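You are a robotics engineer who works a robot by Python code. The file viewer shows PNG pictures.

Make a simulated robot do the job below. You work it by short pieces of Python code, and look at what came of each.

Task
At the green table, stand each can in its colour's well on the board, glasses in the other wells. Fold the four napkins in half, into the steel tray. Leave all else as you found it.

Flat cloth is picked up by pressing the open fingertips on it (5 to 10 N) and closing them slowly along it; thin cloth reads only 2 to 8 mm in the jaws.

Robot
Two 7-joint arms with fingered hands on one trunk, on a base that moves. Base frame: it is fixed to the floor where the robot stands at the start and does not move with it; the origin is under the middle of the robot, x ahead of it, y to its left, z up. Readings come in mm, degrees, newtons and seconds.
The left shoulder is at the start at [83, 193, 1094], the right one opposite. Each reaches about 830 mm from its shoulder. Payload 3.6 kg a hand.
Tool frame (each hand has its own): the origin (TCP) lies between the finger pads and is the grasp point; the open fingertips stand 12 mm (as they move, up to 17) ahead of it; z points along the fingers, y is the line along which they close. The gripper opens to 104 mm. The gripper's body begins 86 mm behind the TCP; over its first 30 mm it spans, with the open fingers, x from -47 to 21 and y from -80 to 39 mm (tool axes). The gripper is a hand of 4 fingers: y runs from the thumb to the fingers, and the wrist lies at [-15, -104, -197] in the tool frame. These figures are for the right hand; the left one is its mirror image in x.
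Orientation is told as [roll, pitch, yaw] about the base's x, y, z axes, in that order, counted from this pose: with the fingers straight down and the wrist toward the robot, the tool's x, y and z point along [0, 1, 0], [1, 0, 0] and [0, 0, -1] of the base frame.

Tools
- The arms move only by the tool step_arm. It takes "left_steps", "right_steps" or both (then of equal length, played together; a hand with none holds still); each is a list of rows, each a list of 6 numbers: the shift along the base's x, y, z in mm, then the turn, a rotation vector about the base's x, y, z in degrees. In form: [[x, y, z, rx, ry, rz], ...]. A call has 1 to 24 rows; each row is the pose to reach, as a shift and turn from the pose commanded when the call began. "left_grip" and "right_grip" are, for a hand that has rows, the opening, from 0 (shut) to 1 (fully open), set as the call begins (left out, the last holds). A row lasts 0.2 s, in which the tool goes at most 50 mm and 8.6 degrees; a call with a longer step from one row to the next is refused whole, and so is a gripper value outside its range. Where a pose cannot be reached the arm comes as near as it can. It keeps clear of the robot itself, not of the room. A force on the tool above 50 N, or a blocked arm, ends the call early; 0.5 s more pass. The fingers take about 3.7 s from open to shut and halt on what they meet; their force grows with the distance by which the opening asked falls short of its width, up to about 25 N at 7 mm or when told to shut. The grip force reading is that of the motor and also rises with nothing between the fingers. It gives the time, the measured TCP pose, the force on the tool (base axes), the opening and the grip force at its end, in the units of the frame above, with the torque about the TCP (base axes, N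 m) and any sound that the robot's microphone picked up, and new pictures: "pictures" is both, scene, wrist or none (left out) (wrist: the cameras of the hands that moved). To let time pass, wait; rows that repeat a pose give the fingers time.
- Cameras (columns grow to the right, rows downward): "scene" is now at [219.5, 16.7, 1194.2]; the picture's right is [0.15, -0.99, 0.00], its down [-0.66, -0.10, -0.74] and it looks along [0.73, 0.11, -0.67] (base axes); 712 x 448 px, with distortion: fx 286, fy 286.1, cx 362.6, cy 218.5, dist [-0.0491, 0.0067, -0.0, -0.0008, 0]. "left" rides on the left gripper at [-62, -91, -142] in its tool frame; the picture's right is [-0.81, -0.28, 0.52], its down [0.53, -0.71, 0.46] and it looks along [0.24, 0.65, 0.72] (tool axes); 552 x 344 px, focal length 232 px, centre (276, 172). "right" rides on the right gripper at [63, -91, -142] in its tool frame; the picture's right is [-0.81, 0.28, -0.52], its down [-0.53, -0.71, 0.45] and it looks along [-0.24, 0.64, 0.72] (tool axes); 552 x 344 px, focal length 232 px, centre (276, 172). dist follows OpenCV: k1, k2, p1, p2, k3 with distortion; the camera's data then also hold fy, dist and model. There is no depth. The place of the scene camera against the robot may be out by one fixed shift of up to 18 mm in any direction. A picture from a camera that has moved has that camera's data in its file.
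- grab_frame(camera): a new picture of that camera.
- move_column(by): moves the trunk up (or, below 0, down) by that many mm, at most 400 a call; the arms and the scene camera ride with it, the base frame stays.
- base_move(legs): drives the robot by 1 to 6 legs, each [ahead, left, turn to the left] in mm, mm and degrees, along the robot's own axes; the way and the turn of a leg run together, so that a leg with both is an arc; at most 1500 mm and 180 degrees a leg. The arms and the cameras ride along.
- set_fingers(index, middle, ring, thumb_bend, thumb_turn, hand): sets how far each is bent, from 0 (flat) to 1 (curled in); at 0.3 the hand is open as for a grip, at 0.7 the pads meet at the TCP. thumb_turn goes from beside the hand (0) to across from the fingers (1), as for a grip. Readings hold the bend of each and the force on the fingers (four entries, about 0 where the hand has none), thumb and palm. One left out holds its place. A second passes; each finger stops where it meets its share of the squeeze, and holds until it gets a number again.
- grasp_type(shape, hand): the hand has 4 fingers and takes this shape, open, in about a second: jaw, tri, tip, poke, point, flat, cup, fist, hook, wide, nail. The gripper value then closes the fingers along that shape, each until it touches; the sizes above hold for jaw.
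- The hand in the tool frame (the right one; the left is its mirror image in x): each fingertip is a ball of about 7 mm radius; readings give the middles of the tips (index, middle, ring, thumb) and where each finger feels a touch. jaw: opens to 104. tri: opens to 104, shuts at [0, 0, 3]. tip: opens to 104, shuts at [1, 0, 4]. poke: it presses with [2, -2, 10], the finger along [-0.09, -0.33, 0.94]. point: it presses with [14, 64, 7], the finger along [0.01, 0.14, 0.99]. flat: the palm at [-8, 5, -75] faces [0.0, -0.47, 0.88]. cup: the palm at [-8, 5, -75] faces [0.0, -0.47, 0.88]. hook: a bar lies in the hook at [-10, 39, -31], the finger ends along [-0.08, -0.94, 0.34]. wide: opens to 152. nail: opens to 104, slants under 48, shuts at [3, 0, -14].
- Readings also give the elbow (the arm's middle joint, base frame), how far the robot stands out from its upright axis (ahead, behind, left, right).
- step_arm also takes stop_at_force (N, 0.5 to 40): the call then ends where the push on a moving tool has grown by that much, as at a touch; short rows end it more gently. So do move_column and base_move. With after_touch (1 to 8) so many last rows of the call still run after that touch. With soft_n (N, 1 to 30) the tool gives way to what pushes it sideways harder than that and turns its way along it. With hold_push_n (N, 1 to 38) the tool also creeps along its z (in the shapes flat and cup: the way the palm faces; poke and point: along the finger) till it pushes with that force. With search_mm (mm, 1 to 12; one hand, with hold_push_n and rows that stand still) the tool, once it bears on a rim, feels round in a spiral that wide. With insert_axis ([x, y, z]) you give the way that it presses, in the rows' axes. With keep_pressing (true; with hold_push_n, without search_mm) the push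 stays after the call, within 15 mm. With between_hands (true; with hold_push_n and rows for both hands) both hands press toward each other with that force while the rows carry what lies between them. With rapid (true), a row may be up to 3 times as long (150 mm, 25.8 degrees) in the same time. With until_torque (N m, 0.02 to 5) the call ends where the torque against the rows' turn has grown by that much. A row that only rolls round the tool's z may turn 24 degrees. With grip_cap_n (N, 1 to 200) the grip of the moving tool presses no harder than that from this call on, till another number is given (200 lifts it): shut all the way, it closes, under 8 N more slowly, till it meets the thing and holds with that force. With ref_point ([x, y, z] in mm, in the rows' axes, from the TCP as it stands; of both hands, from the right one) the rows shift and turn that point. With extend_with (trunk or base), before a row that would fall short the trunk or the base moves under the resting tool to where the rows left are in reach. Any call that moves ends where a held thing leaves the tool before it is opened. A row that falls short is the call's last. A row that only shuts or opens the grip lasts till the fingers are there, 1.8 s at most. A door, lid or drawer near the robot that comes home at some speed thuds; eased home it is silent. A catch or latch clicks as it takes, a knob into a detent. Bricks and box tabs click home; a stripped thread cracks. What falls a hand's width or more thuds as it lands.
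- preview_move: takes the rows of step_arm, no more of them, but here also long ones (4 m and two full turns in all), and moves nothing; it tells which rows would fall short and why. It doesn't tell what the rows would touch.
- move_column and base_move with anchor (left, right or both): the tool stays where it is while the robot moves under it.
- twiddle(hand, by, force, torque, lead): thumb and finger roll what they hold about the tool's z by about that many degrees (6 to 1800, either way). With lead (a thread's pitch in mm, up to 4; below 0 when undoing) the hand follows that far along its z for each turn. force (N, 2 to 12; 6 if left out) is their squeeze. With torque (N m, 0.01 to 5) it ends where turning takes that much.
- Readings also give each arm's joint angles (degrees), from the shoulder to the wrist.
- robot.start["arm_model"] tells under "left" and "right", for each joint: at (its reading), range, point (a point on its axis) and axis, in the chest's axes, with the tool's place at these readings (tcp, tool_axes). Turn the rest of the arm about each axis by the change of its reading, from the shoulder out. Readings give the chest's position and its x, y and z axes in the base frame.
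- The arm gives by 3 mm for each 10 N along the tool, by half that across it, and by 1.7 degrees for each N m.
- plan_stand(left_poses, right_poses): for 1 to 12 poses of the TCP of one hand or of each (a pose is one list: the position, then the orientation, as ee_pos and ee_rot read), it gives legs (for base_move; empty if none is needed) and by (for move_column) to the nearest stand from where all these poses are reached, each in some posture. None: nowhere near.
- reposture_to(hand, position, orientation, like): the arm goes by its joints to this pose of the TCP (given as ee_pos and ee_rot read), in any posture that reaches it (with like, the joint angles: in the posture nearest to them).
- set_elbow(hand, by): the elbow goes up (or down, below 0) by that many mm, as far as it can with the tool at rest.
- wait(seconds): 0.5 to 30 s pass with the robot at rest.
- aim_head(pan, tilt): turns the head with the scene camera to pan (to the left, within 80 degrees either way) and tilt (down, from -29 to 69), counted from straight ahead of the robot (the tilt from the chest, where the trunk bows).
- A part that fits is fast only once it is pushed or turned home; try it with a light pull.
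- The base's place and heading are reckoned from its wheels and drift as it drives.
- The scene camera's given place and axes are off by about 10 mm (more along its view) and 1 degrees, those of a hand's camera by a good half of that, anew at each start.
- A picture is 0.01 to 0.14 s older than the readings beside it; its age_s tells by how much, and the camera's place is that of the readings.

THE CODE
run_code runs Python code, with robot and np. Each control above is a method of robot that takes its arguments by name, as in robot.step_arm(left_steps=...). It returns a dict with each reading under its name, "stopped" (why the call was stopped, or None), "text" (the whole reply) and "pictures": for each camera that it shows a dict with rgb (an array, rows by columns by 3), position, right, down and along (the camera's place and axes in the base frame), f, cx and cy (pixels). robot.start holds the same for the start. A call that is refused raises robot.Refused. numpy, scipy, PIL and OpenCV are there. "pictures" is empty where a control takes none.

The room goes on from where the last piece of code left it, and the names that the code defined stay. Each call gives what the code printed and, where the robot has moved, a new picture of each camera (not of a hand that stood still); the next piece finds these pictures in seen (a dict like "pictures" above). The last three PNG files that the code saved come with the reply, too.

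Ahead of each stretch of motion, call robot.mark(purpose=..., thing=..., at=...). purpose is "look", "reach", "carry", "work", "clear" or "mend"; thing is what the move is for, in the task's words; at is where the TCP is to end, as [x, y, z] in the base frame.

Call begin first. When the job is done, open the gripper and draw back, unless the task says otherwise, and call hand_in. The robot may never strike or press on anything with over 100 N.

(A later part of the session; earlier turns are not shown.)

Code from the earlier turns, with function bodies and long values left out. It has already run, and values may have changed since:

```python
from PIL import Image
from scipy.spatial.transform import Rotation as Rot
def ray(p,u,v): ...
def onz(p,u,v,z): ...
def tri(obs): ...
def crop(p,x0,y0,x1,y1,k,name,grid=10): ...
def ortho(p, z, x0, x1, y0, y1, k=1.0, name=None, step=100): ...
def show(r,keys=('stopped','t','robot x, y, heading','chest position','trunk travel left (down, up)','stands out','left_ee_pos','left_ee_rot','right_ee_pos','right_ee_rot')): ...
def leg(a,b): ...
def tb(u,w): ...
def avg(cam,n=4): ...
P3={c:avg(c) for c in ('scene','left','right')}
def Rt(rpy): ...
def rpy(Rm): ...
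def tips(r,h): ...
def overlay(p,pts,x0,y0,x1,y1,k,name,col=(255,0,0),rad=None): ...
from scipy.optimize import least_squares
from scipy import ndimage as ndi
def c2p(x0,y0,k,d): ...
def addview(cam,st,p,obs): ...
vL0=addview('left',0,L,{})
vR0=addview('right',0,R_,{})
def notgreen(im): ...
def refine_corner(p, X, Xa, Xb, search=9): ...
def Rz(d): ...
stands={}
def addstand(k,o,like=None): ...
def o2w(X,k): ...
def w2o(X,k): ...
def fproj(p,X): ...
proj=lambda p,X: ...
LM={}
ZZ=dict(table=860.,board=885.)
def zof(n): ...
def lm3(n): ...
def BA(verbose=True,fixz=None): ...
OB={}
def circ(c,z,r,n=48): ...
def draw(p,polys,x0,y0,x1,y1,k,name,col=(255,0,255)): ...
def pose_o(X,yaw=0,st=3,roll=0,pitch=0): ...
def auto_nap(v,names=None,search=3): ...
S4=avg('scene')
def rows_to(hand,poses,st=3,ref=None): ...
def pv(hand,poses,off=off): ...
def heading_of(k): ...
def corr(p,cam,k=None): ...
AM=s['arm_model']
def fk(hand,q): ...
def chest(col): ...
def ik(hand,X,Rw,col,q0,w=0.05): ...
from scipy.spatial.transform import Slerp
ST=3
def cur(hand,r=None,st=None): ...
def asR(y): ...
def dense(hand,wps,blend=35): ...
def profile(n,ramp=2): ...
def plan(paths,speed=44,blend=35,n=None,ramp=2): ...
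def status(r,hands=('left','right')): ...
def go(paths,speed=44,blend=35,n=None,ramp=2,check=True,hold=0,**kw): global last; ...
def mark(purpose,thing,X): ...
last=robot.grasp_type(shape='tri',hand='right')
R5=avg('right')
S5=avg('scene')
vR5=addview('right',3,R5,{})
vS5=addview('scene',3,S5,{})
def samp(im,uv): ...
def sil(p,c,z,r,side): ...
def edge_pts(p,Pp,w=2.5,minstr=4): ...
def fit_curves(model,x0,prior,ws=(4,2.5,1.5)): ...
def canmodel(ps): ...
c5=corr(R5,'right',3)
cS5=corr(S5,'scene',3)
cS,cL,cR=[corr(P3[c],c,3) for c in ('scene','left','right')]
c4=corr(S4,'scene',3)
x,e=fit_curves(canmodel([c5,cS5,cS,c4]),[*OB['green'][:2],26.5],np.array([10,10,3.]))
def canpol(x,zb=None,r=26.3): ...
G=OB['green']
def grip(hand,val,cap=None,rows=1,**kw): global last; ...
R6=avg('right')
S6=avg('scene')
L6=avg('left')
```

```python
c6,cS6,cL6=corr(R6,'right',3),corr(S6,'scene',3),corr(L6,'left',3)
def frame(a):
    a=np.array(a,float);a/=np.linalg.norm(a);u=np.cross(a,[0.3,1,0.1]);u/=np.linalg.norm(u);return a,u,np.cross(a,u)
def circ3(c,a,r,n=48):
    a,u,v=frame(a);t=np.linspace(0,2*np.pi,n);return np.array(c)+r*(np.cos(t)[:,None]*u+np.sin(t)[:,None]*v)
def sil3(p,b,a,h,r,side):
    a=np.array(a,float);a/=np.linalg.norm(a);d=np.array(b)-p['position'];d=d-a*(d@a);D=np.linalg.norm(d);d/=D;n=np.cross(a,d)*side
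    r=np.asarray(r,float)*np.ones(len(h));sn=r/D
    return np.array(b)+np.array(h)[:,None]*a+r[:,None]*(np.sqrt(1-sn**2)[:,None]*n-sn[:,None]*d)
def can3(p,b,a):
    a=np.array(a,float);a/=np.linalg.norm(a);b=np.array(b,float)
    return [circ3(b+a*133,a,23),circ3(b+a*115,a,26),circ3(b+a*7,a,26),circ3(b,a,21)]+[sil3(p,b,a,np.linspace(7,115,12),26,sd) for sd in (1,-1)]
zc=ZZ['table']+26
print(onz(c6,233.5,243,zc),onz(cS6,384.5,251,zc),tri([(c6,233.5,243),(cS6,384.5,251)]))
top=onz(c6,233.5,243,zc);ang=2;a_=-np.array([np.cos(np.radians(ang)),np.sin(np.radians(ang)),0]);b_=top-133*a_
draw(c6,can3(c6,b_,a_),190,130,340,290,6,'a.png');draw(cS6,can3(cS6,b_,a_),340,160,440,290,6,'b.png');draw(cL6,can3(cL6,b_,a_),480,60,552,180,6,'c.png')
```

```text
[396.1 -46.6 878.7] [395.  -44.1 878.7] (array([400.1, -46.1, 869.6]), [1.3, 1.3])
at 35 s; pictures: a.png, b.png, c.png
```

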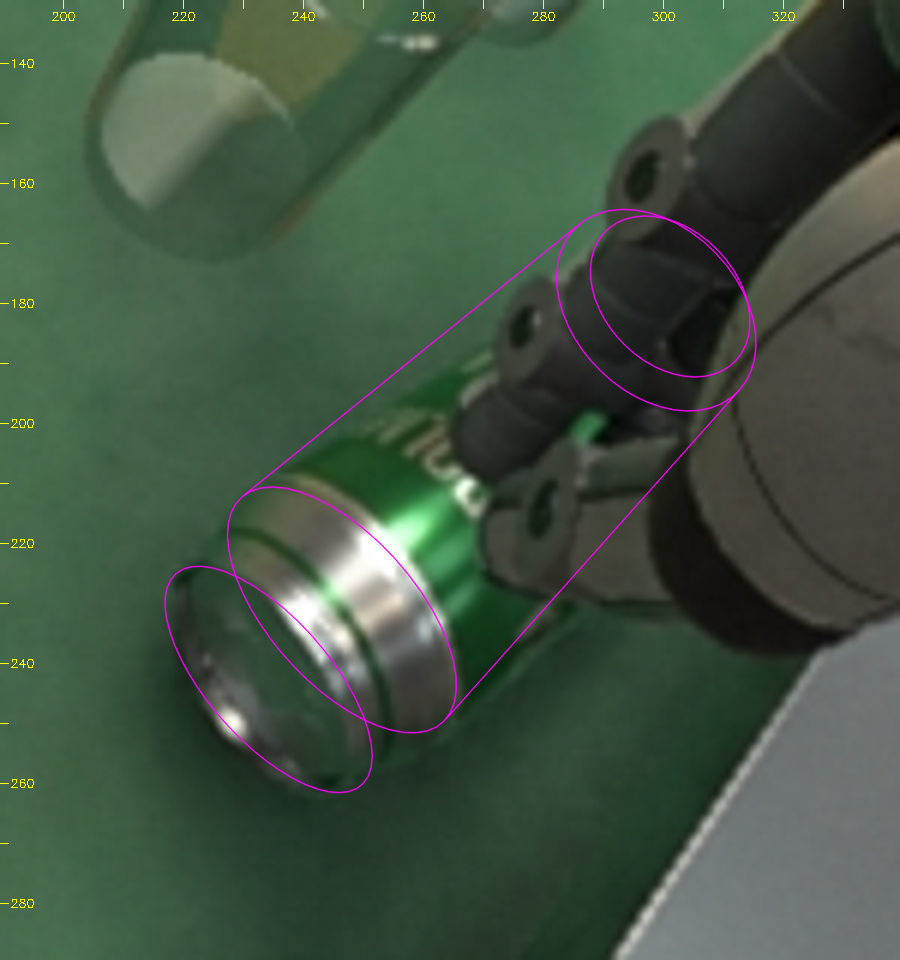

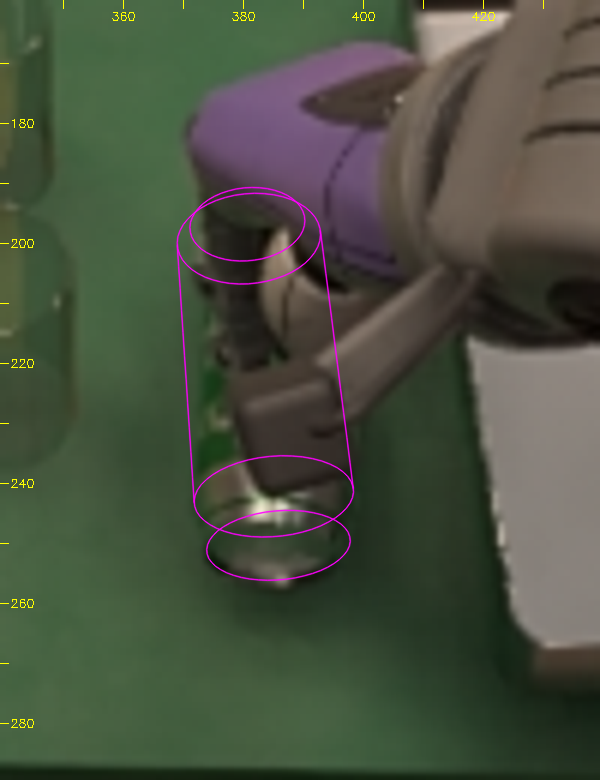

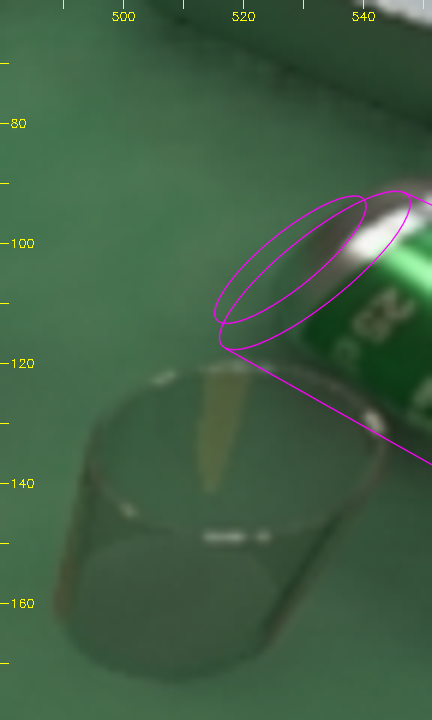

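```python
def Ry(d): return Rot.from_euler('y',d,degrees=True).as_matrix()
def Rx(d): return Rot.from_euler('x',d,degrees=True).as_matrix()
def track(hand,poses,q0,col=180,nsub=8):
    q=np.array(q0,float);out=[]
    for (Xa,Ra),(Xb,Rb) in zip(poses[:-1],poses[1:]):
        sl=Slerp([0,1],Rot.from_matrix([Ra,Rb]));em=0
        for f in np.linspace(0,1,nsub+1)[1:]:
            q,e,el=ik(hand,np.array(Xa)*(1-f)+np.array(Xb)*f,sl(f).as_matrix(),col,q,w=.1);em=max(em,e)
        print('  ',np.array(Xb),np.round(q).astype(int).tolist(),'err %.0f'%em,el)
    return q
for t in (45,):
  for psi in (-90,-125):
    Rp=Rz(-3)@Ry(-t)@Rt([0,0,90]);Rf=Rz(psi)@Ry(90-t)@Rt([0,0,90])
    print('right',t,psi,rpy(Rp),rpy(Rf),np.degrees(Rot.from_matrix(Rf@Rp.T).magnitude()))
    track('right',[cur('right'),([400,-48,960],Rp),([435,-48,879],Rp),([435,-48,1000],Rp),([550,-120,1060],Rf),([683,-109,1020],Rf),([683,-109,957],Rf)],last['right_joint angles'])
    Rp=Rz(-3)@Ry(-t)@Rt([0,0,-90]);Rf=Rz(-psi)@Ry(90-t)@Rt([0,0,-90])
    print('left',t,psi)
    track('left',[cur('left'),([400,-48,960],Rp),([435,-48,879],Rp),([435,-48,1000],Rp),([550,-80,1060],Rf),([683,-109,1020],Rf),([683,-109,957],Rf)],last['left_joint angles'])
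```

```text
right 45 -90 [-45.   0.  87.] [45.  0.  0.] 118.28333029914583
   [400 -48 960] [89, 50, -106, 131, -163, 43, -171] err 29 [ 239.3 -415.  1216.3]
   [435 -48 879] [85, 43, -110, 112, -163, 31, -171] err 49 [ 259.2 -385.3 1193.9]
   [ 435  -48 1000] [92, 51, -105, 130, -163, 41, -171] err 44 [ 240.7 -417.2 1229.8]
   [ 550 -120 1060] [89, 57, -87, 99, -98, 26, -123] err 0 [ 215.6 -439.6 1235.3]
   [ 683 -109 1020] [84, 30, -74, 49, -71, 36, -167] err 0 [ 299.2 -322.2 1192. ]
   [ 683 -109  957] [71, 23, -50, 44, -90, 40, -171] err 9 [ 287.5 -292.2 1136.9]
left 45 -90
   [400 -48 960] [-65, 146, 46, 130, -7, -35, 48] err 57 [ 298.1  349.7 1313.6]
   [435 -48 879] [-65, 146, 38, 121, -24, -27, 63] err 108 [ 297.   352.1 1310.8]
   [ 435  -48 1000] [-65, 146, 53, 126, 5, -33, 38] err 98 [ 298.9  347.8 1316.6]
   [ 550  -80 1060] [-65, 146, 61, 105, 32, -23, 132] err 48 [ 299.5  345.9 1320.3]
   [ 683 -109 1020] [-65, 146, 59, 93, 38, -13, 125] err 156 [ 299.4  346.3 1319.3]
   [ 683 -109  957] [-65, 146, 53, 94, 19, -12, 144] err 185 [ 298.9  347.7 1316.8]
right 45 -125 [-45.   0.  87.] [ 45.   0. -35.] 139.90340084326138
   [400 -48 960] [89, 50, -106, 131, -163, 43, -171] err 29 [ 239.3 -415.  1216.3]
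   [435 -48 879] [85, 43, -110, 112, -163, 31, -171] err 49 [ 259.2 -385.3 1193.9]
   [ 435  -48 1000] [92, 51, -105, 130, -163, 41, -171] err 44 [ 240.7 -417.2 1229.8]
   [ 550 -120 1060] [42, 32, -28, 117, -163, 74, -90] err 0 [ 179.6 -345.  1054.5]
   [ 683 -109 1020] [58, 20, -32, 79, -162, 55, -99] err 0 [ 252.3 -283.  1082.8]
   [ 683 -109  957] [56, 21, -39, 71, -163, 44, -94] err 0 [ 245.1 -285.1 1076. ]
left 45 -125
   [400 -48 960] [-65, 146, 46, 130, -7, -35, 48] err 57 [ 298.1  349.7 1313.6]
   [435 -48 879] [-65, 146, 38, 121, -24, -27, 63] err 108 [ 297.   352.1 1310.8]
   [ 435  -48 1000] [-65, 146, 53, 126, 5, -33, 38] err 98 [ 298.9  347.8 1316.6]
   [ 550  -80 1060] [-65, 146, 64, 117, 28, -56, 159] err 91 [ 299.6  345.3 1321.8]
   [ 683 -109 1020] [-65, 146, 61, 101, 29, -39, 154] err 175 [ 299.5  345.9 1320.3]
   [ 683 -109  957] [-65, 146, 55, 101, 24, -36, 160] err 201 [ 299.1  347.2 1317.7]
at 35 s; pictures: none, as the robot has not moved
```

```python
def margin(hand,q):
    rg=np.array(AM[hand]['range']);return np.minimum(q-rg[:,0],rg[:,1]-q).min()
for t in (35,45,55):
  for psi in (-90,-120):
    Rp=Rz(-3)@Ry(-t)@Rt([0,0,-90]);Rf=Rz(-psi)@Ry(90-t)@Rt([0,0,-90])
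    print('left',t,psi)
    q0,e,_=ik('left',[400,-48,960],Rp,180,np.array([45,45,-55,120,20,-50,30.]))
    track('left',[([400,-48,960],Rp),([400,-48,960],Rp),([435,-48,879],Rp),([435,-48,1000],Rp),([550,-80,1060],Rf),([683,-109,1020],Rf),([683,-109,957],Rf)],q0,nsub=5)
t=45
for psi in (-90,-120):
    Rp=Rz(-3)@Ry(-t)@Rt([0,0,90]);Rf=Rz(psi)@Ry(90-t)@Rt([0,0,90])
    print('right other family',t,psi)
    q0,e,_=ik('right',[400,-48,960],Rp,180,np.array([45,45,55,120,-20,-50,-30.])*[1,1,-1,1,-1,1,-1])
    track('right',[([400,-48,960],Rp),([400,-48,960],Rp),([435,-48,879],Rp),([435,-48,1000],Rp),([550,-120,1060],Rf),([683,-109,1020],Rf),([683,-109,957],Rf)],q0,nsub=5)
```

```text
left 35 -90
   [400 -48 960] [66, 34, -79, 122, 31, -53, -14] err 0 [ 246.2  344.7 1116.4]
   [435 -48 879] [62, 31, -83, 105, 29, -39, -20] err 0 [ 238.6  329.  1094.4]
   [ 435  -48 1000] [74, 34, -78, 119, 41, -53, -17] err 0 [ 269.   341.3 1147.6]
   [ 550  -80 1060] [54, 18, -40, 96, 43, -51, 64] err 0 [ 239.4  268.7 1063.9]
   [ 683 -109 1020] [73, -2, -37, 37, 68, -36, 24] err 0 [ 307.7  161.8 1143.5]
   [ 683 -109  957] [77, -10, -26, 12, 83, -31, -8] err 5 [ 311.3  124.9 1165.6]
left 35 -120
   [400 -48 960] [66, 34, -79, 122, 31, -53, -14] err 0 [ 246.2  344.7 1116.4]
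   [435 -48 879] [62, 31, -83, 105, 29, -39, -20] err 0 [ 238.6  329.  1094.4]
   [ 435  -48 1000] [74, 34, -78, 119, 41, -53, -17] err 0 [ 269.   341.3 1147.6]
   [ 550  -80 1060] [36, -7, -28, 106, -9, -67, 79] err 0 [ 165.1  141.1 1005.6]
   [ 683 -109 1020] [56, -12, -24, 61, -6, -43, 81] err 0 [ 251.6  114.4 1077.1]
   [ 683 -109  957] [55, -13, -23, 50, -9, -31, 84] err 0 [ 246.7  110.9 1073.2]
left 45 -90
   [400 -48 960] [61, 35, -82, 125, 14, -52, -11] err 0 [ 231.2  348.8 1101.8]
   [435 -48 879] [57, 32, -83, 108, 10, -37, -13] err 0 [ 221.1  333.2 1079.5]
   [ 435  -48 1000] [70, 35, -80, 123, 25, -52, -13] err 0 [ 257.3  346.9 1134.1]
   [ 550  -80 1060] [57, 15, -41, 96, 37, -63, 63] err 0 [ 253.3  252.7 1072.8]
   [ 683 -109 1020] [76, -4, -39, 39, 53, -41, 33] err 0 [ 311.9  154.4 1154.4]
   [ 683 -109  957] [78, -11, -32, 16, 65, -32, 9] err 1 [ 311.9  120.1 1169.9]
left 45 -120
   [400 -48 960] [61, 35, -82, 125, 14, -52, -11] err 0 [ 231.2  348.8 1101.8]
   [435 -48 879] [57, 32, -83, 108, 10, -37, -13] err 0 [ 221.1  333.2 1079.5]
   [ 435  -48 1000] [70, 35, -80, 123, 25, -52, -13] err 0 [ 257.3  346.9 1134.1]
   [ 550  -80 1060] [43, -6, -32, 104, -9, -79, 79] err 0 [ 196.9  143.4 1023.2]
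   [ 683 -109 1020] [62, -13, -28, 58, -6, -53, 81] err 0 [ 269.9  110.8 1100.4]
   [ 683 -109  957] [60, -13, -28, 48, -9, -42, 84] err 0 [ 263.5  107.3 1093.7]
left 55 -90
   [400 -48 960] [55, 36, -82, 126, -2, -50, -11] err 0 [ 210.   350.6 1082. ]
   [435 -48 879] [50, 32, -82, 108, -10, -35, -8] err 0 [ 197.2  333.6 1059.6]
   [ 435  -48 1000] [64, 35, -81, 125, 8, -51, -12] err 0 [ 239.9  349.5 1112.8]
   [ 550  -80 1060] [58, 9, -38, 95, 30, -75, 58] err 0 [ 261.6  221.5 1075.3]
   [ 683 -109 1020] [78, -7, -36, 37, 39, -48, 36] err 0 [ 314.5  135.5 1167.7]
   [ 683 -109  957] [80, -13, -33, 17, 46, -35, 22] err 1 [ 312.5  108.5 1180.1]
left 55 -120
   [400 -48 960] [55, 36, -82, 126, -2, -50, -11] err 0 [ 210.   350.6 1082. ]
   [435 -48 879] [50, 32, -82, 108, -10, -35, -8] err 0 [ 197.2  333.6 1059.6]
   [ 435  -48 1000] [64, 35, -81, 125, 8, -51, -12] err 0 [ 239.9  349.5 1112.8]
   [ 550  -80 1060] [47, -11, -31, 100, -12, -88, 73] err 0 [ 213.6  119.8 1040.7]
   [ 683 -109 1020] [68, -17, -26, 50, -9, -60, 77] err 0 [ 282.2   91.1 1129.3]
   [ 683 -109  957] [66, -17, -27, 40, -12, -49, 81] err 0 [ 277.2   88.1 1123.2]
right other family 45 -90
   [400 -48 960] [55, 52, -76, 132, 14, -46, -11] err 0 [ 175.5 -420.2 1125.3]
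   [435 -48 879] [51, 46, -77, 114, 8, -33, -12] err 0 [ 175.  -397.5 1096.3]
   [ 435  -48 1000] [65, 51, -75, 130, 25, -47, -14] err 0 [ 202.2 -417.8 1151.1]
   [ 550 -120 1060] [62, 51, -49, 99, 73, -44, 50] err 0 [ 200.6 -420.3 1153.4]
   [ 683 -109 1020] [75, 25, -48, 49, 86, -46, 16] err 0 [ 292.5 -304.7 1156.2]
   [ 683 -109  957] [72, 19, -45, 37, 91, -43, 1] err 0 [ 294.4 -276.2 1139.4]
right other family 45 -120
   [400 -48 960] [55, 52, -76, 132, 14, -46, -11] err 0 [ 175.5 -420.2 1125.3]
   [435 -48 879] [51, 46, -77, 114, 8, -33, -12] err 0 [ 175.  -397.5 1096.3]
   [ 435  -48 1000] [65, 51, -75, 130, 25, -47, -14] err 0 [ 202.2 -417.8 1151.1]
   [ 550 -120 1060] [42, 32, -25, 116, 23, -71, 84] err 0 [ 176.8 -349.  1055.4]
   [ 683 -109 1020] [58, 20, -31, 77, 25, -53, 72] err 0 [ 253.  -285.6 1084.8]
   [ 683 -109  957] [55, 18, -32, 69, 24, -43, 71] err 0 [ 242.5 -275.8 1069.5]
at 35 s; pictures: none, as the robot has not moved
```

```python
Rp=Rz(-3)@Ry(-45)@Rt([0,0,90])
def sweep(hand,qa,qb,col=180):
    cp,cR=chest(col);sx=1 if hand=='right' else -1
    for f in np.linspace(0,1,11):
        p,Rm,pts,_=fk(hand,qa*(1-f)+qb*f);p=cR@p+cp;Rm=cR@Rm
        print('%.1f'%f,'tcp',p,'cam',p+Rm@[63*sx,-91,-142],'wrist',cR@pts[5]+cp,'el',cR@pts[3]+cp)
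qa=track('right',[cur('right'),([400,-110,1120],Rt([0,0,30]))],last['right_joint angles'])
qb,e,el=ik('right',[400,-90,1080],Rp,180,np.array([60,52,-76,132,14,-46,-11.]));print(qb,e)
sweep('right',qa,qb)
```

```text
[ 400 -110 1120] [72, 49, -45, 134, -118, 90, -141] err 0 [ 225.8 -414.7 1182.7]
[ 73.6  63.8 -70.1 143.   41.2 -50.2 -15.3] 3.4448728532654966
0.0 tcp [ 400. -110. 1120.] cam [ 289.7 -100.9 1262. ] wrist [ 317.  -175.2 1317.2] el [ 225.8 -414.7 1182.7]
0.1 tcp [ 342.9  -44.4 1128.6] cam [ 274.3  -88.4 1289.1] wrist [ 313.6 -174.5 1308.2] el [ 221.3 -419.7 1185.2]
0.2 tcp [ 287.4    3.8 1165.6] cam [ 274.   -87.2 1320.3] wrist [ 309.9 -174.3 1299.1] el [ 216.6 -424.6 1187.8]
0.3 tcp [ 253.1   32.4 1223.3] cam [ 292.3  -95.6 1343.8] wrist [ 305.9 -174.6 1290. ] el [ 211.8 -429.5 1190.3]
0.4 tcp [ 252.4   42.9 1285. ] cam [ 324.4 -109.7 1347.9] wrist [ 301.7 -175.3 1280.9] el [ 206.8 -434.2 1192.9]
0.5 tcp [ 285.8   39.2 1330.3] cam [ 358.  -125.7 1326.9] wrist [ 297.1 -176.5 1271.9] el [ 201.7 -438.9 1195.5]
0.6 tcp [ 341.7   25.3 1342.1] cam [ 378.9 -141.  1283.8] wrist [ 292.3 -178.1 1263.1] el [ 196.4 -443.4 1198.1]
0.7 tcp [ 399.7    4.1 1312.9] cam [ 376.6 -153.9 1229.8] wrist [ 287.1 -180.1 1254.4] el [ 190.9 -447.8 1200.8]
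0.8 tcp [ 438.1  -22.6 1247.9] cam [ 349.5 -163.8 1179.9] wrist [ 281.7 -182.5 1246. ] el [ 185.3 -452.1 1203.4]
0.9 tcp [ 441.   -54.2 1162.8] cam [ 304.5 -170.5 1146.8] wrist [ 275.9 -185.2 1237.8] el [ 179.6 -456.3 1206.1]
1.0 tcp [ 403.   -89.9 1079.3] cam [ 254.  -173.8 1135.8] wrist [ 269.8 -188.1 1229.8] el [ 173.7 -460.4 1208.8]
at 35 s; pictures: none, as the robot has not moved
```

```python
mark('mend','green can',[435,-48,879])
go({'right':[([420,-60,1020],25),([490,-150,1120],30)]})
def repost(hand,X,Rw,like):
    global last
    Ro=Rz(-stands[ST]['x'][2])@asR(Rw)
    last=robot.reposture_to(hand=hand,position=[float(a) for a in w2o(X,ST)],orientation=[float(a) for a in rpy(Ro)],like=[float(a) for a in like]);status(last,[hand]);return last
qb,e,el=ik('right',[465,-90,1050],Rp,180,np.array([60,48,-76,125,14,-46,-11.]));print(qb,e)
try:
    repost('right',[465,-90,1050],Rp,qb)
    last=robot.grasp_type(shape='jaw',hand='right')
except robot.Refused as ex: print(ex)
```

```text
right t 37.3 [ 490.1 -150.4 1120.1] [-0.  -0.1 30.3] F [ 0.1 -0.  -0.1] w 0.0 gf 3.4 ff [0.0, 0.0, 0.0, 0.0, 0.0, 0.0] q [74, 48, -45, 113, -115, 83, -159] el [ 233.4 -409.8 1191. ]
[ 74.3  58.3 -73.2 128.7  43.2 -43.1 -22.7] 0.058638297846873806
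right t 41.2 [ 464.4  -89.8 1049.7] [-45.    0.   86.9] F [-0.7  0.1  0.3] w 0.0 gf 3.2 ff [0.0, 0.1, 0.0, 0.0, 0.0, 0.1] q [74, 58, -72, 129, 43, -43, -23] el [ 194.1 -442.3 1195. ]
at 42 s; pictures: scene, right
```

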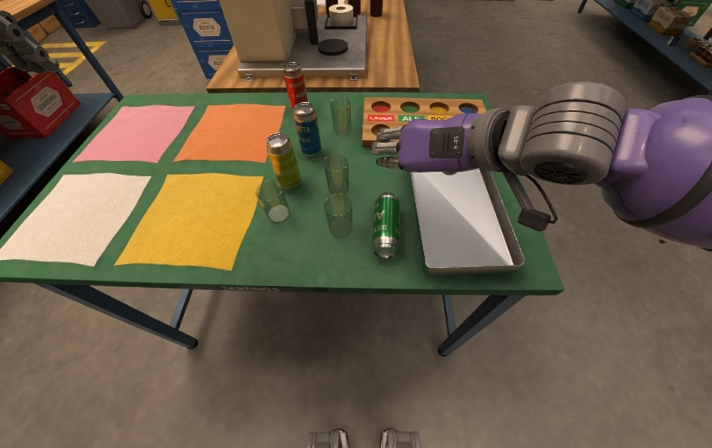

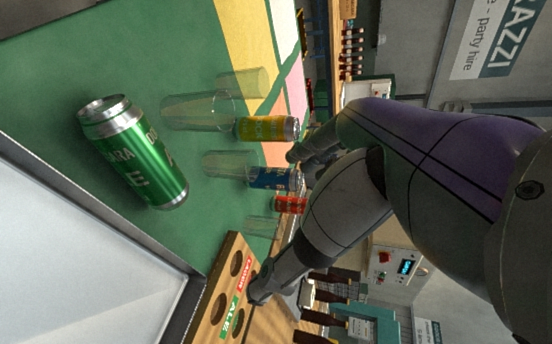

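```python
R7=avg('right');S7=avg('scene')
def auto_wells(v,names,w=(3,1.5)):
    q=corr(v['p'],v['cam'],v['st'])
    for n in names:
        r0=27.7 if n[0]=='w' else 25.6
        x,e=fit_curves(lambda x:[(q,circ(x,ZZ['board'],x[2],40)[:-1])],[*LM[n],r0],np.array([10,10,1.]),ws=w)
        v['obs'][n]=tuple(proj(q,[x[0],x[1],ZZ['board']])[0]);print(n,x-[*LM[n],0],round(e,2))
vR7=addview('right',3,R7,{});auto_wells(vR7,['f1','wR','wG']);auto_nap(vR7,['nY_FR']);print(vR7['obs'])
q=corr(R7,'right',3)
draw(q,[circ(LM[n],ZZ['board'],27.7 if n[0]=='w' else 25.6) for n in ('f1','f2','wR','wG')]+[[lm3(n) for n in ('bFR','bFL','bBL','bBR')]],170,210,290,344,8,'a.png')
def axis_of(x): return -np.array([np.cos(np.radians(x[2])),np.sin(np.radians(x[2])),0])
def lying(ps):
    def m(x):
        a=axis_of(x);b=np.array([x[0],x[1],x[3]])-133*a
        return [(p,sil3(p,b,a,np.linspace(12,112,24),x[4],sd)) for p in ps for sd in (1,-1)]+[(p,circ3(b+133*a,a,23,30)) for p in ps]
    return m
c7,cS7=corr(R7,'right',3),corr(S7,'scene',3)
x,e=fit_curves(lying([c7,cS7]),[397,-46,-3,ZZ['table']+26,26],np.array([10,10,10,10,2.]));print(x,e)
a_=axis_of(x);b_=np.array([x[0],x[1],x[3]])-133*a_
draw(c7,can3(c7,b_,a_),60,80,210,220,7,'b.png');draw(cS7,can3(cS7,b_,a_),350,180,430,280,8,'c.png')
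```

```text
f1 [ 1.3 -4.3 24.9] 0.07
wR [ 0.8 -0.8 22.6] 0.18
wG [ 3.9 -4.8 27. ] 0.11
{'f1': (np.float64(236.1739802666228), np.float64(262.84777840274614)), 'wR': (np.float64(251.61237280179603), np.float64(279.8421531466053)), 'wG': (np.float64(237.9526597595897), np.float64(322.46373181862043))}
[399.1 -44.   -5.  876.9  26.8] 0.2529022348025892
at 46 s; pictures: a.png, b.png, c.png
```

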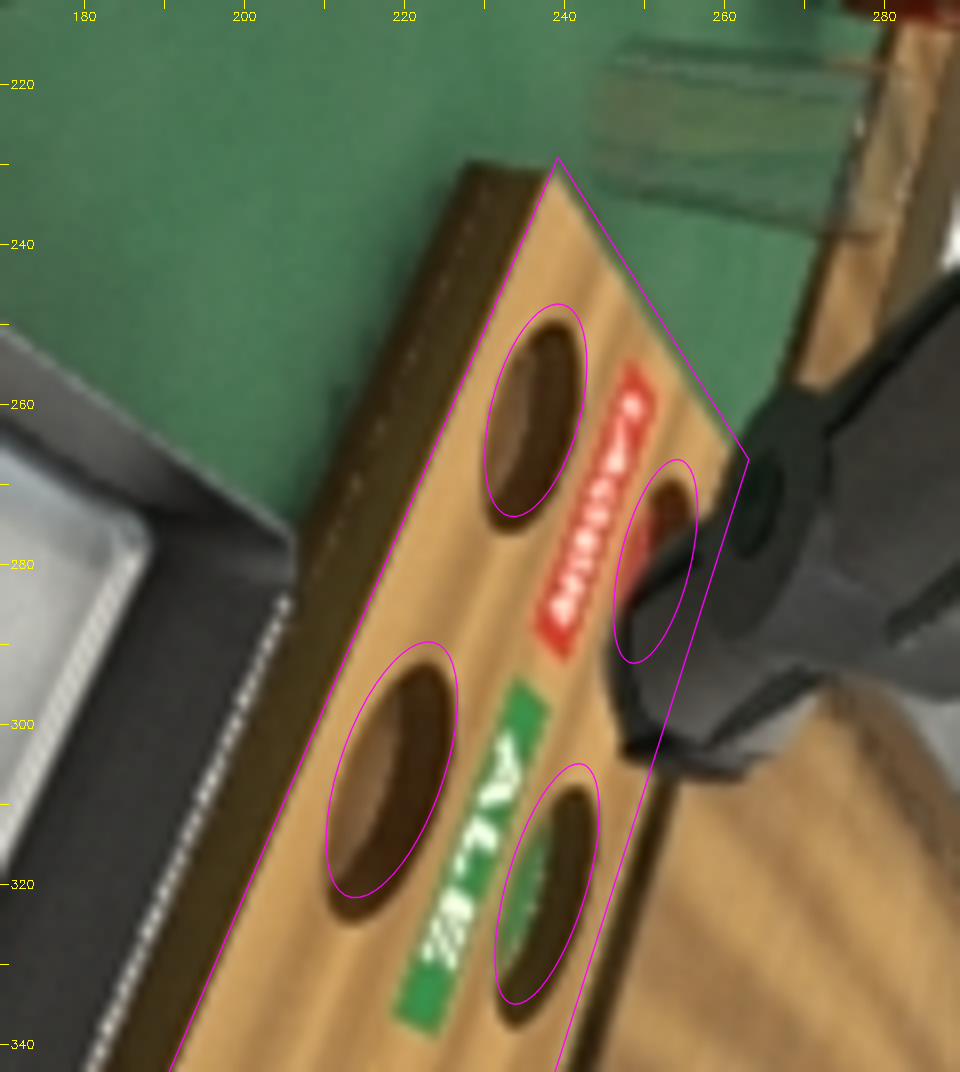

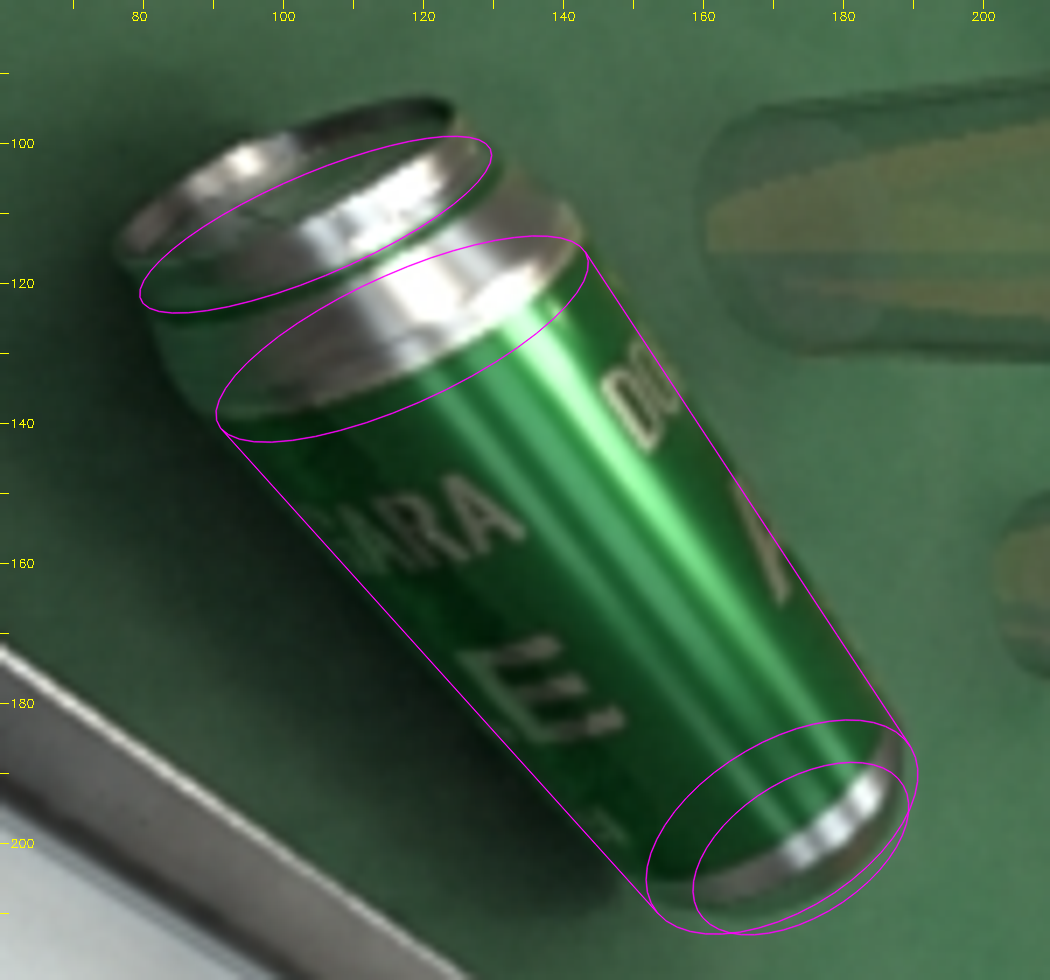

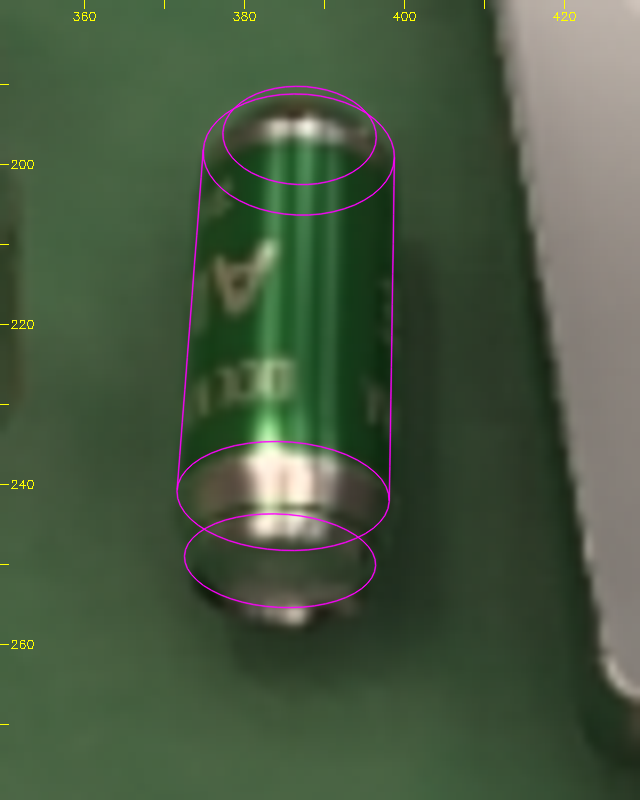

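```python
vR7['obs'].pop('wR');auto_wells(vR7,['f2']);vR7['obs'].update(c2p(170,210,8,dict(bFL=(553,172))))
BA()
c7,cS7=corr(R7,'right',3),corr(S7,'scene',3)
x,e=fit_curves(lying([c7,cS7]),[394,-44,-5,ZZ['table']+26,26.5],np.array([10,10,10,10,2.]),ws=(2,1.5));print(x,e)
a_=axis_of(x);top=np.array([x[0],x[1],x[3]]);gp=top-45*a_;print(gp)
Rp=Rz(x[2])@Ry(-35)@Rt([0,0,90])
go({'right':[(gp+[-10,0,95],Rp),(gp+[-8,0,48],Rp)]},speed=30,right_grip=0.66);print(last['right_fingertips'])
```

```text
f2 [ 3.1 -4.3 25.4] 0.11
scene [-1.02, -2.1, 10.65, -0.89, -0.33, 0.52] sd [0.9, 1.19, 1.18, 0.07, 0.07, 0.05]
left [-0.98, -0.37, 1.21, -0.52, -0.2, -0.25] sd [2.02, 1.8, 2.54, 0.12, 0.16, 0.09]
right [1.38, 2.98, -2.25, -0.23, -0.25, -0.0] sd [1.94, 1.48, 2.63, 0.1, 0.16, 0.12]
shift [-4.13, -9.59, 2.44, -0.0, 0.0, -0.0] sd [1.2, 1.77, 2.7, 0.01, 0.01, 0.01]
stand 0 [ 19.5 -79.7  -3.9]
stand 2 [ 25.3 -31.6  -2.3]
{'table': np.float64(853.4852639638277), 'board': np.float64(883.259670732919)} [1.9 5.2]
scene 3 28 rms 0.38 []
right 3 13 rms 0.28 []
left 3 14 rms 0.25 []
scene 0 16 rms 0.35 []
scene 0 11 rms 0.51 []
scene 2 16 rms 0.60 []
left 2 9 rms 0.43 []
right 2 14 rms 0.49 []
scene 3 10 rms 0.24 []
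right 3 2 rms 0.34 []
scene 3 14 rms 0.36 []
right 3 4 rms 0.20 []
[392.7 -44.8  -4.8 883.1  26. ] 0.3528422164127432
[437.6 -48.6 883.1]
right t 49.6 [429.3 -48.7 930.6] [-34.7   0.1  85.3] F [-0.3  0.4  0.6] w 68.0 gf 0.0 ff [0.0, 0.1, 0.1, 0.0, 0.1, 0.0] q [61, 48, -77, 121, 32, -43, -16] el [ 200.3 -405.6 1131. ]
[[5.4, 40.9, 4.1], [-10.8, 42.2, 4.1], [-27.5, 42.5, 0.7], [-0.2, -41.6, 2.5]]
at 50 s; pictures: scene, right
```

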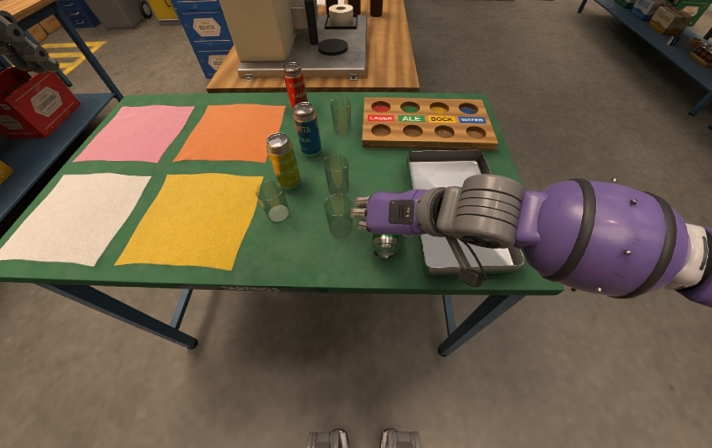

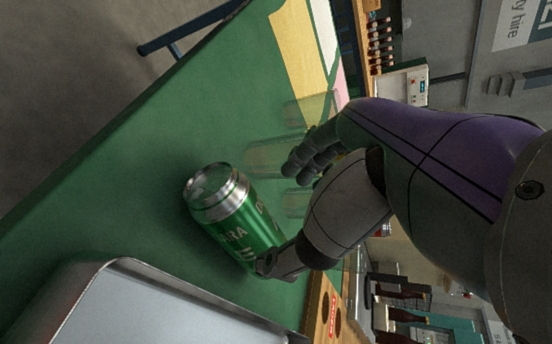

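```python
R8=avg('right');c8=corr(R8,'right',3)
def lying2(x):
    a=axis_of(x);b=np.array([x[0],x[1],x[3]])-133*a
    out=[(p,sil3(p,b,a,np.linspace(12,112,24),x[4],sd)) for p in (c7,cS7) for sd in (1,-1)]
    out+=[(c8,sil3(c8,b,a,np.linspace(50,112,24),x[4],sd)) for sd in (1,-1)]
    return out+[(p,circ3(b+133*a,a,23,30)) for p in (c7,c8)]
x,e=fit_curves(lying2,[393,-45,-4.8,880,26.3],np.array([10,10,10,10,2.]),ws=(3,2,1.5));print(x,e)
a_=axis_of(x);b_=np.array([x[0],x[1],x[3]])-133*a_
T=o2w(tips(last,'right'),3);print(T)
draw(c8,can3(c8,b_,a_)+[circ3(t,t-c8['position'],7) for t in T],160,130,340,310,6,'a.png')
```

```text
[392.8 -44.7  -4.5 882.5  25.6] 0.5833318445587329
[[430.6  -7.8 924.1]
 [444.   -7.6 933.3]
 [455.8  -8.2 945.6]
 [427.5 -90.3 928.7]]
at 50 s; pictures: a.png
```

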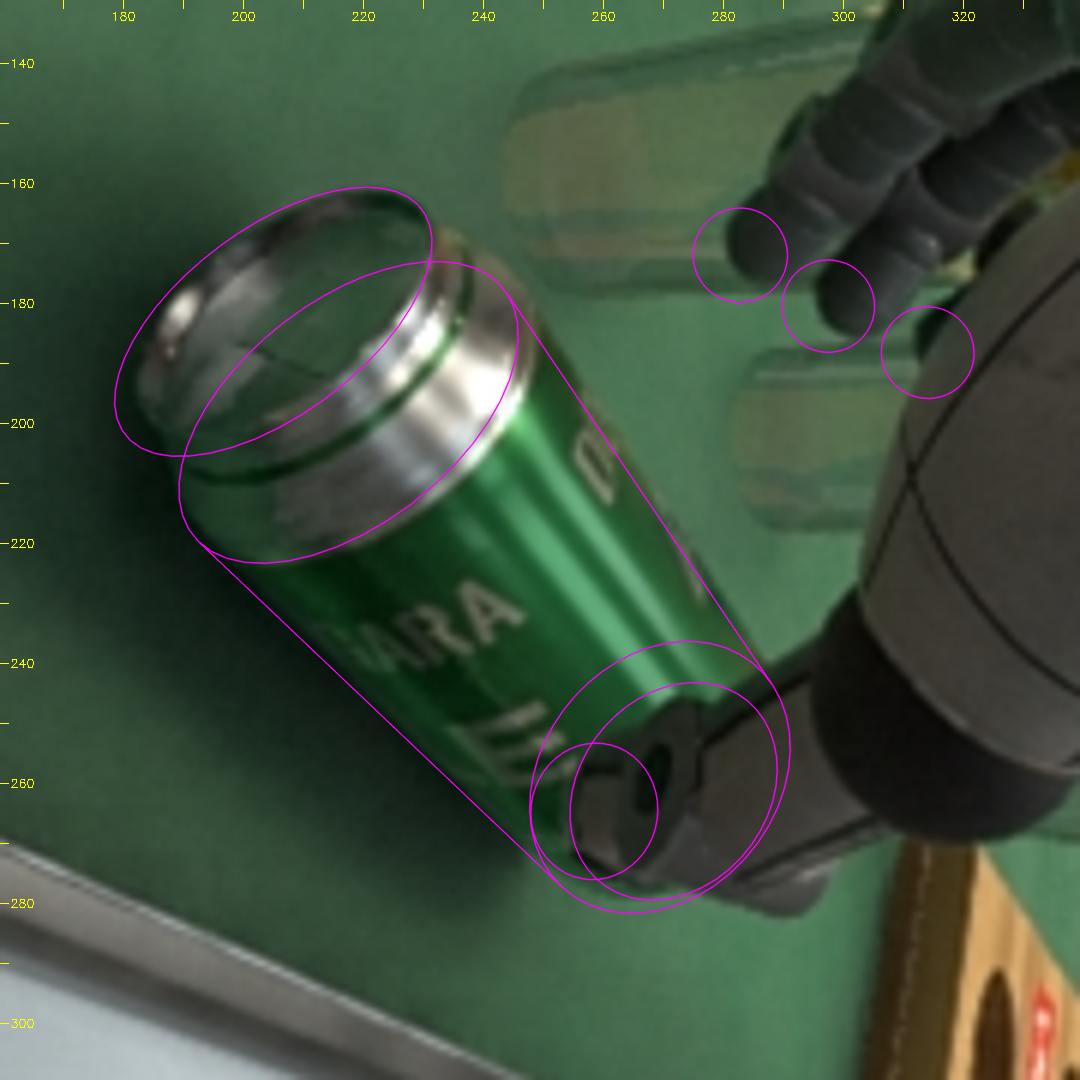

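```python
go({'right':[([435,-48.3,877],Rp)]},speed=20,stop_at_force=4);
```

```text
right t 52.1 [435.  -48.2 877.6] [-35.2   0.1  85.3] F [-0.3  0.1  0.2] w 68.0 gf 0.1 ff [0.1, 0.0, 0.0, 0.0, 0.1, 0.1] q [56, 46, -78, 113, 26, -36, -17] el [ 192.2 -394.  1108. ]
at 52 s; pictures: scene, right
```

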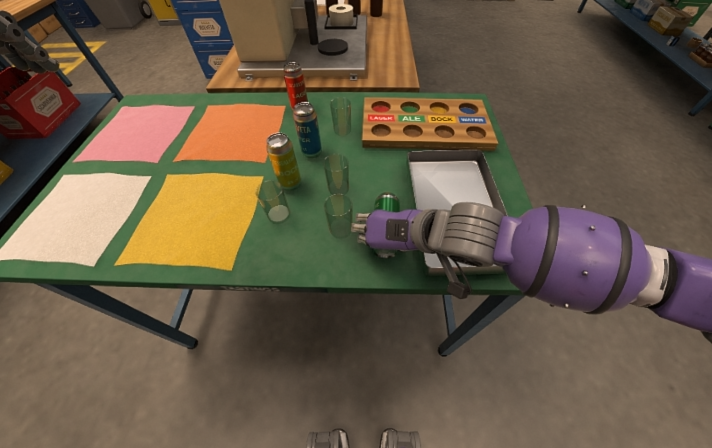

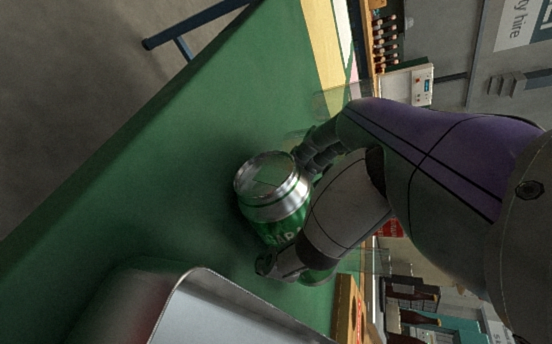

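```python
grip('right',0.42,cap=12,rows=2);print([l for l in last['text'].split('\n') if 'touch' in l or 'feel' in l]);print([k for k in last if 'right' in k])
```

```text
right t 53.5 [435.3 -48.2 877.6] [-35.2   0.1  85.4] F [-0.1  0.8  0.2] w 47.2 gf 12.1 ff [6.3, 3.8, 1.4, 0.0, 11.2, 0.0] q [56, 46, -78, 113, 26, -36, -17] el [ 193.1 -394.3 1108. ]
  | right_touch: [[6.0, 26.4, 3.4], [-10.0, 26.4, 4.1], [-25.8, 23.1, 1.9], [0.0, -26.2, 1.4]]
[[5.4, 31.0, 4.6], [-11.1, 32.7, 3.6], [-26.8, 28.2, -0.1], [-0.4, -31.1, 2.6]]
['right_touch: [[6.0, 26.4, 3.4], [-10.0, 26.4, 4.1], [-25.8, 23.1, 1.9], [0.0, -26.2, 1.4]]']
['right_ee_pos', 'right_ee_rot', 'right_ft_force', 'right_mean force', 'right_torque', 'right_gripper_width', 'right_grip_force', 'right_shape', 'right_bend', 'right_finger forces', 'right_fingertips', 'right_touch', 'right_joint angles', 'right_elbow', "right joints allow a turn about the tool's z of"]
at 54 s; pictures: scene, right
```

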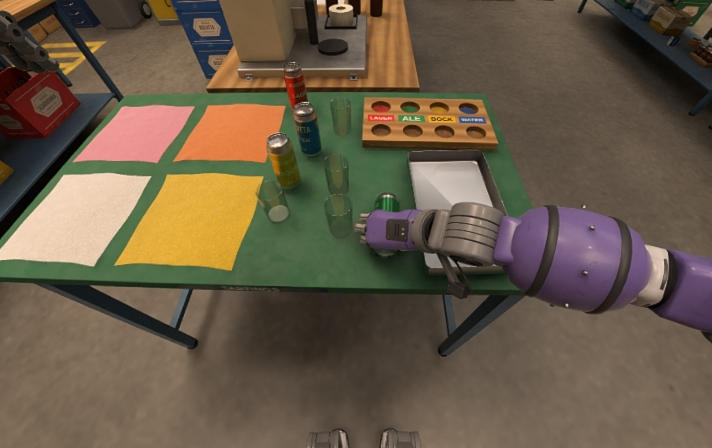

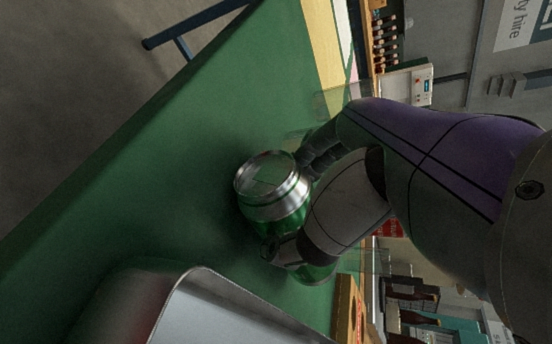

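```python
Pg,Rg=cur('right');can_b=Rg.T@(b_-Pg);can_a=Rg.T@a_;print(can_b,can_a*100)
go({'right':[([435,-48.3,905],Rp),([440,-55,975],Rp)]},speed=22);print(last['right_touch'],last['right_torque'])
```

```text
[-76.6   0.3  48.1] [ 81.7  -0.2 -57.6]
right t 55.3 [440.3 -55.4 974.7] [-35.   -0.4  85.3] F [-0.8  0.2 -2.7] w 46.2 gf 8.4 ff [5.5, 2.4, 0.0, 0.1, 7.3, 0.1] q [66, 50, -74, 124, 40, -46, -18] el [ 207.3 -413.8 1153. ]
  | right_touch: [[5.4, 26.5, 3.4], [-8.6, 26.1, 3.0], -, [0.3, -26.3, 2.5]]
[[5.4, 26.5, 3.4], [-8.6, 26.1, 3.0], None, [0.3, -26.3, 2.5]] [0.05, 0.01, -0.09]
at 55 s; pictures: scene, right
```

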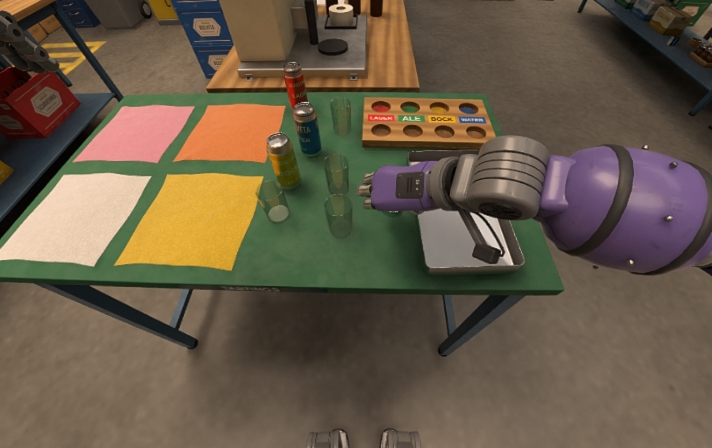

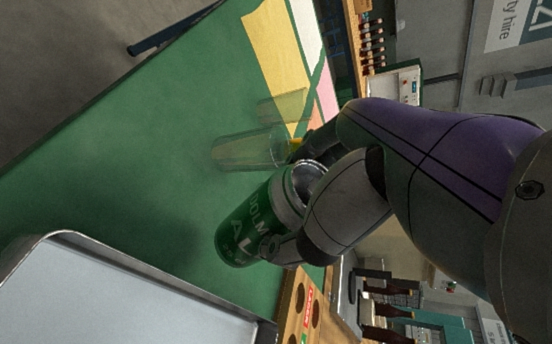

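```python
R9=avg('right');S9=avg('scene');L9=avg('left');c9,cS9,cL9=corr(R9,'right',3),corr(S9,'scene',3),corr(L9,'left',3)
Pg,Rg=cur('right')
a0=np.array([-.25,0,1]);a0/=np.linalg.norm(a0);b0=Pg-a0*90
draw(c9,can3(c9,b0,a0),190,140,350,290,7,'a.png');draw(cS9,can3(cS9,b0,a0),340,150,450,260,8,'b.png');draw(cL9,can3(cL9,b0,a0),430,40,552,200,6,'c.png')
```

```text
at 55 s; pictures: a.png, b.png, c.png
```

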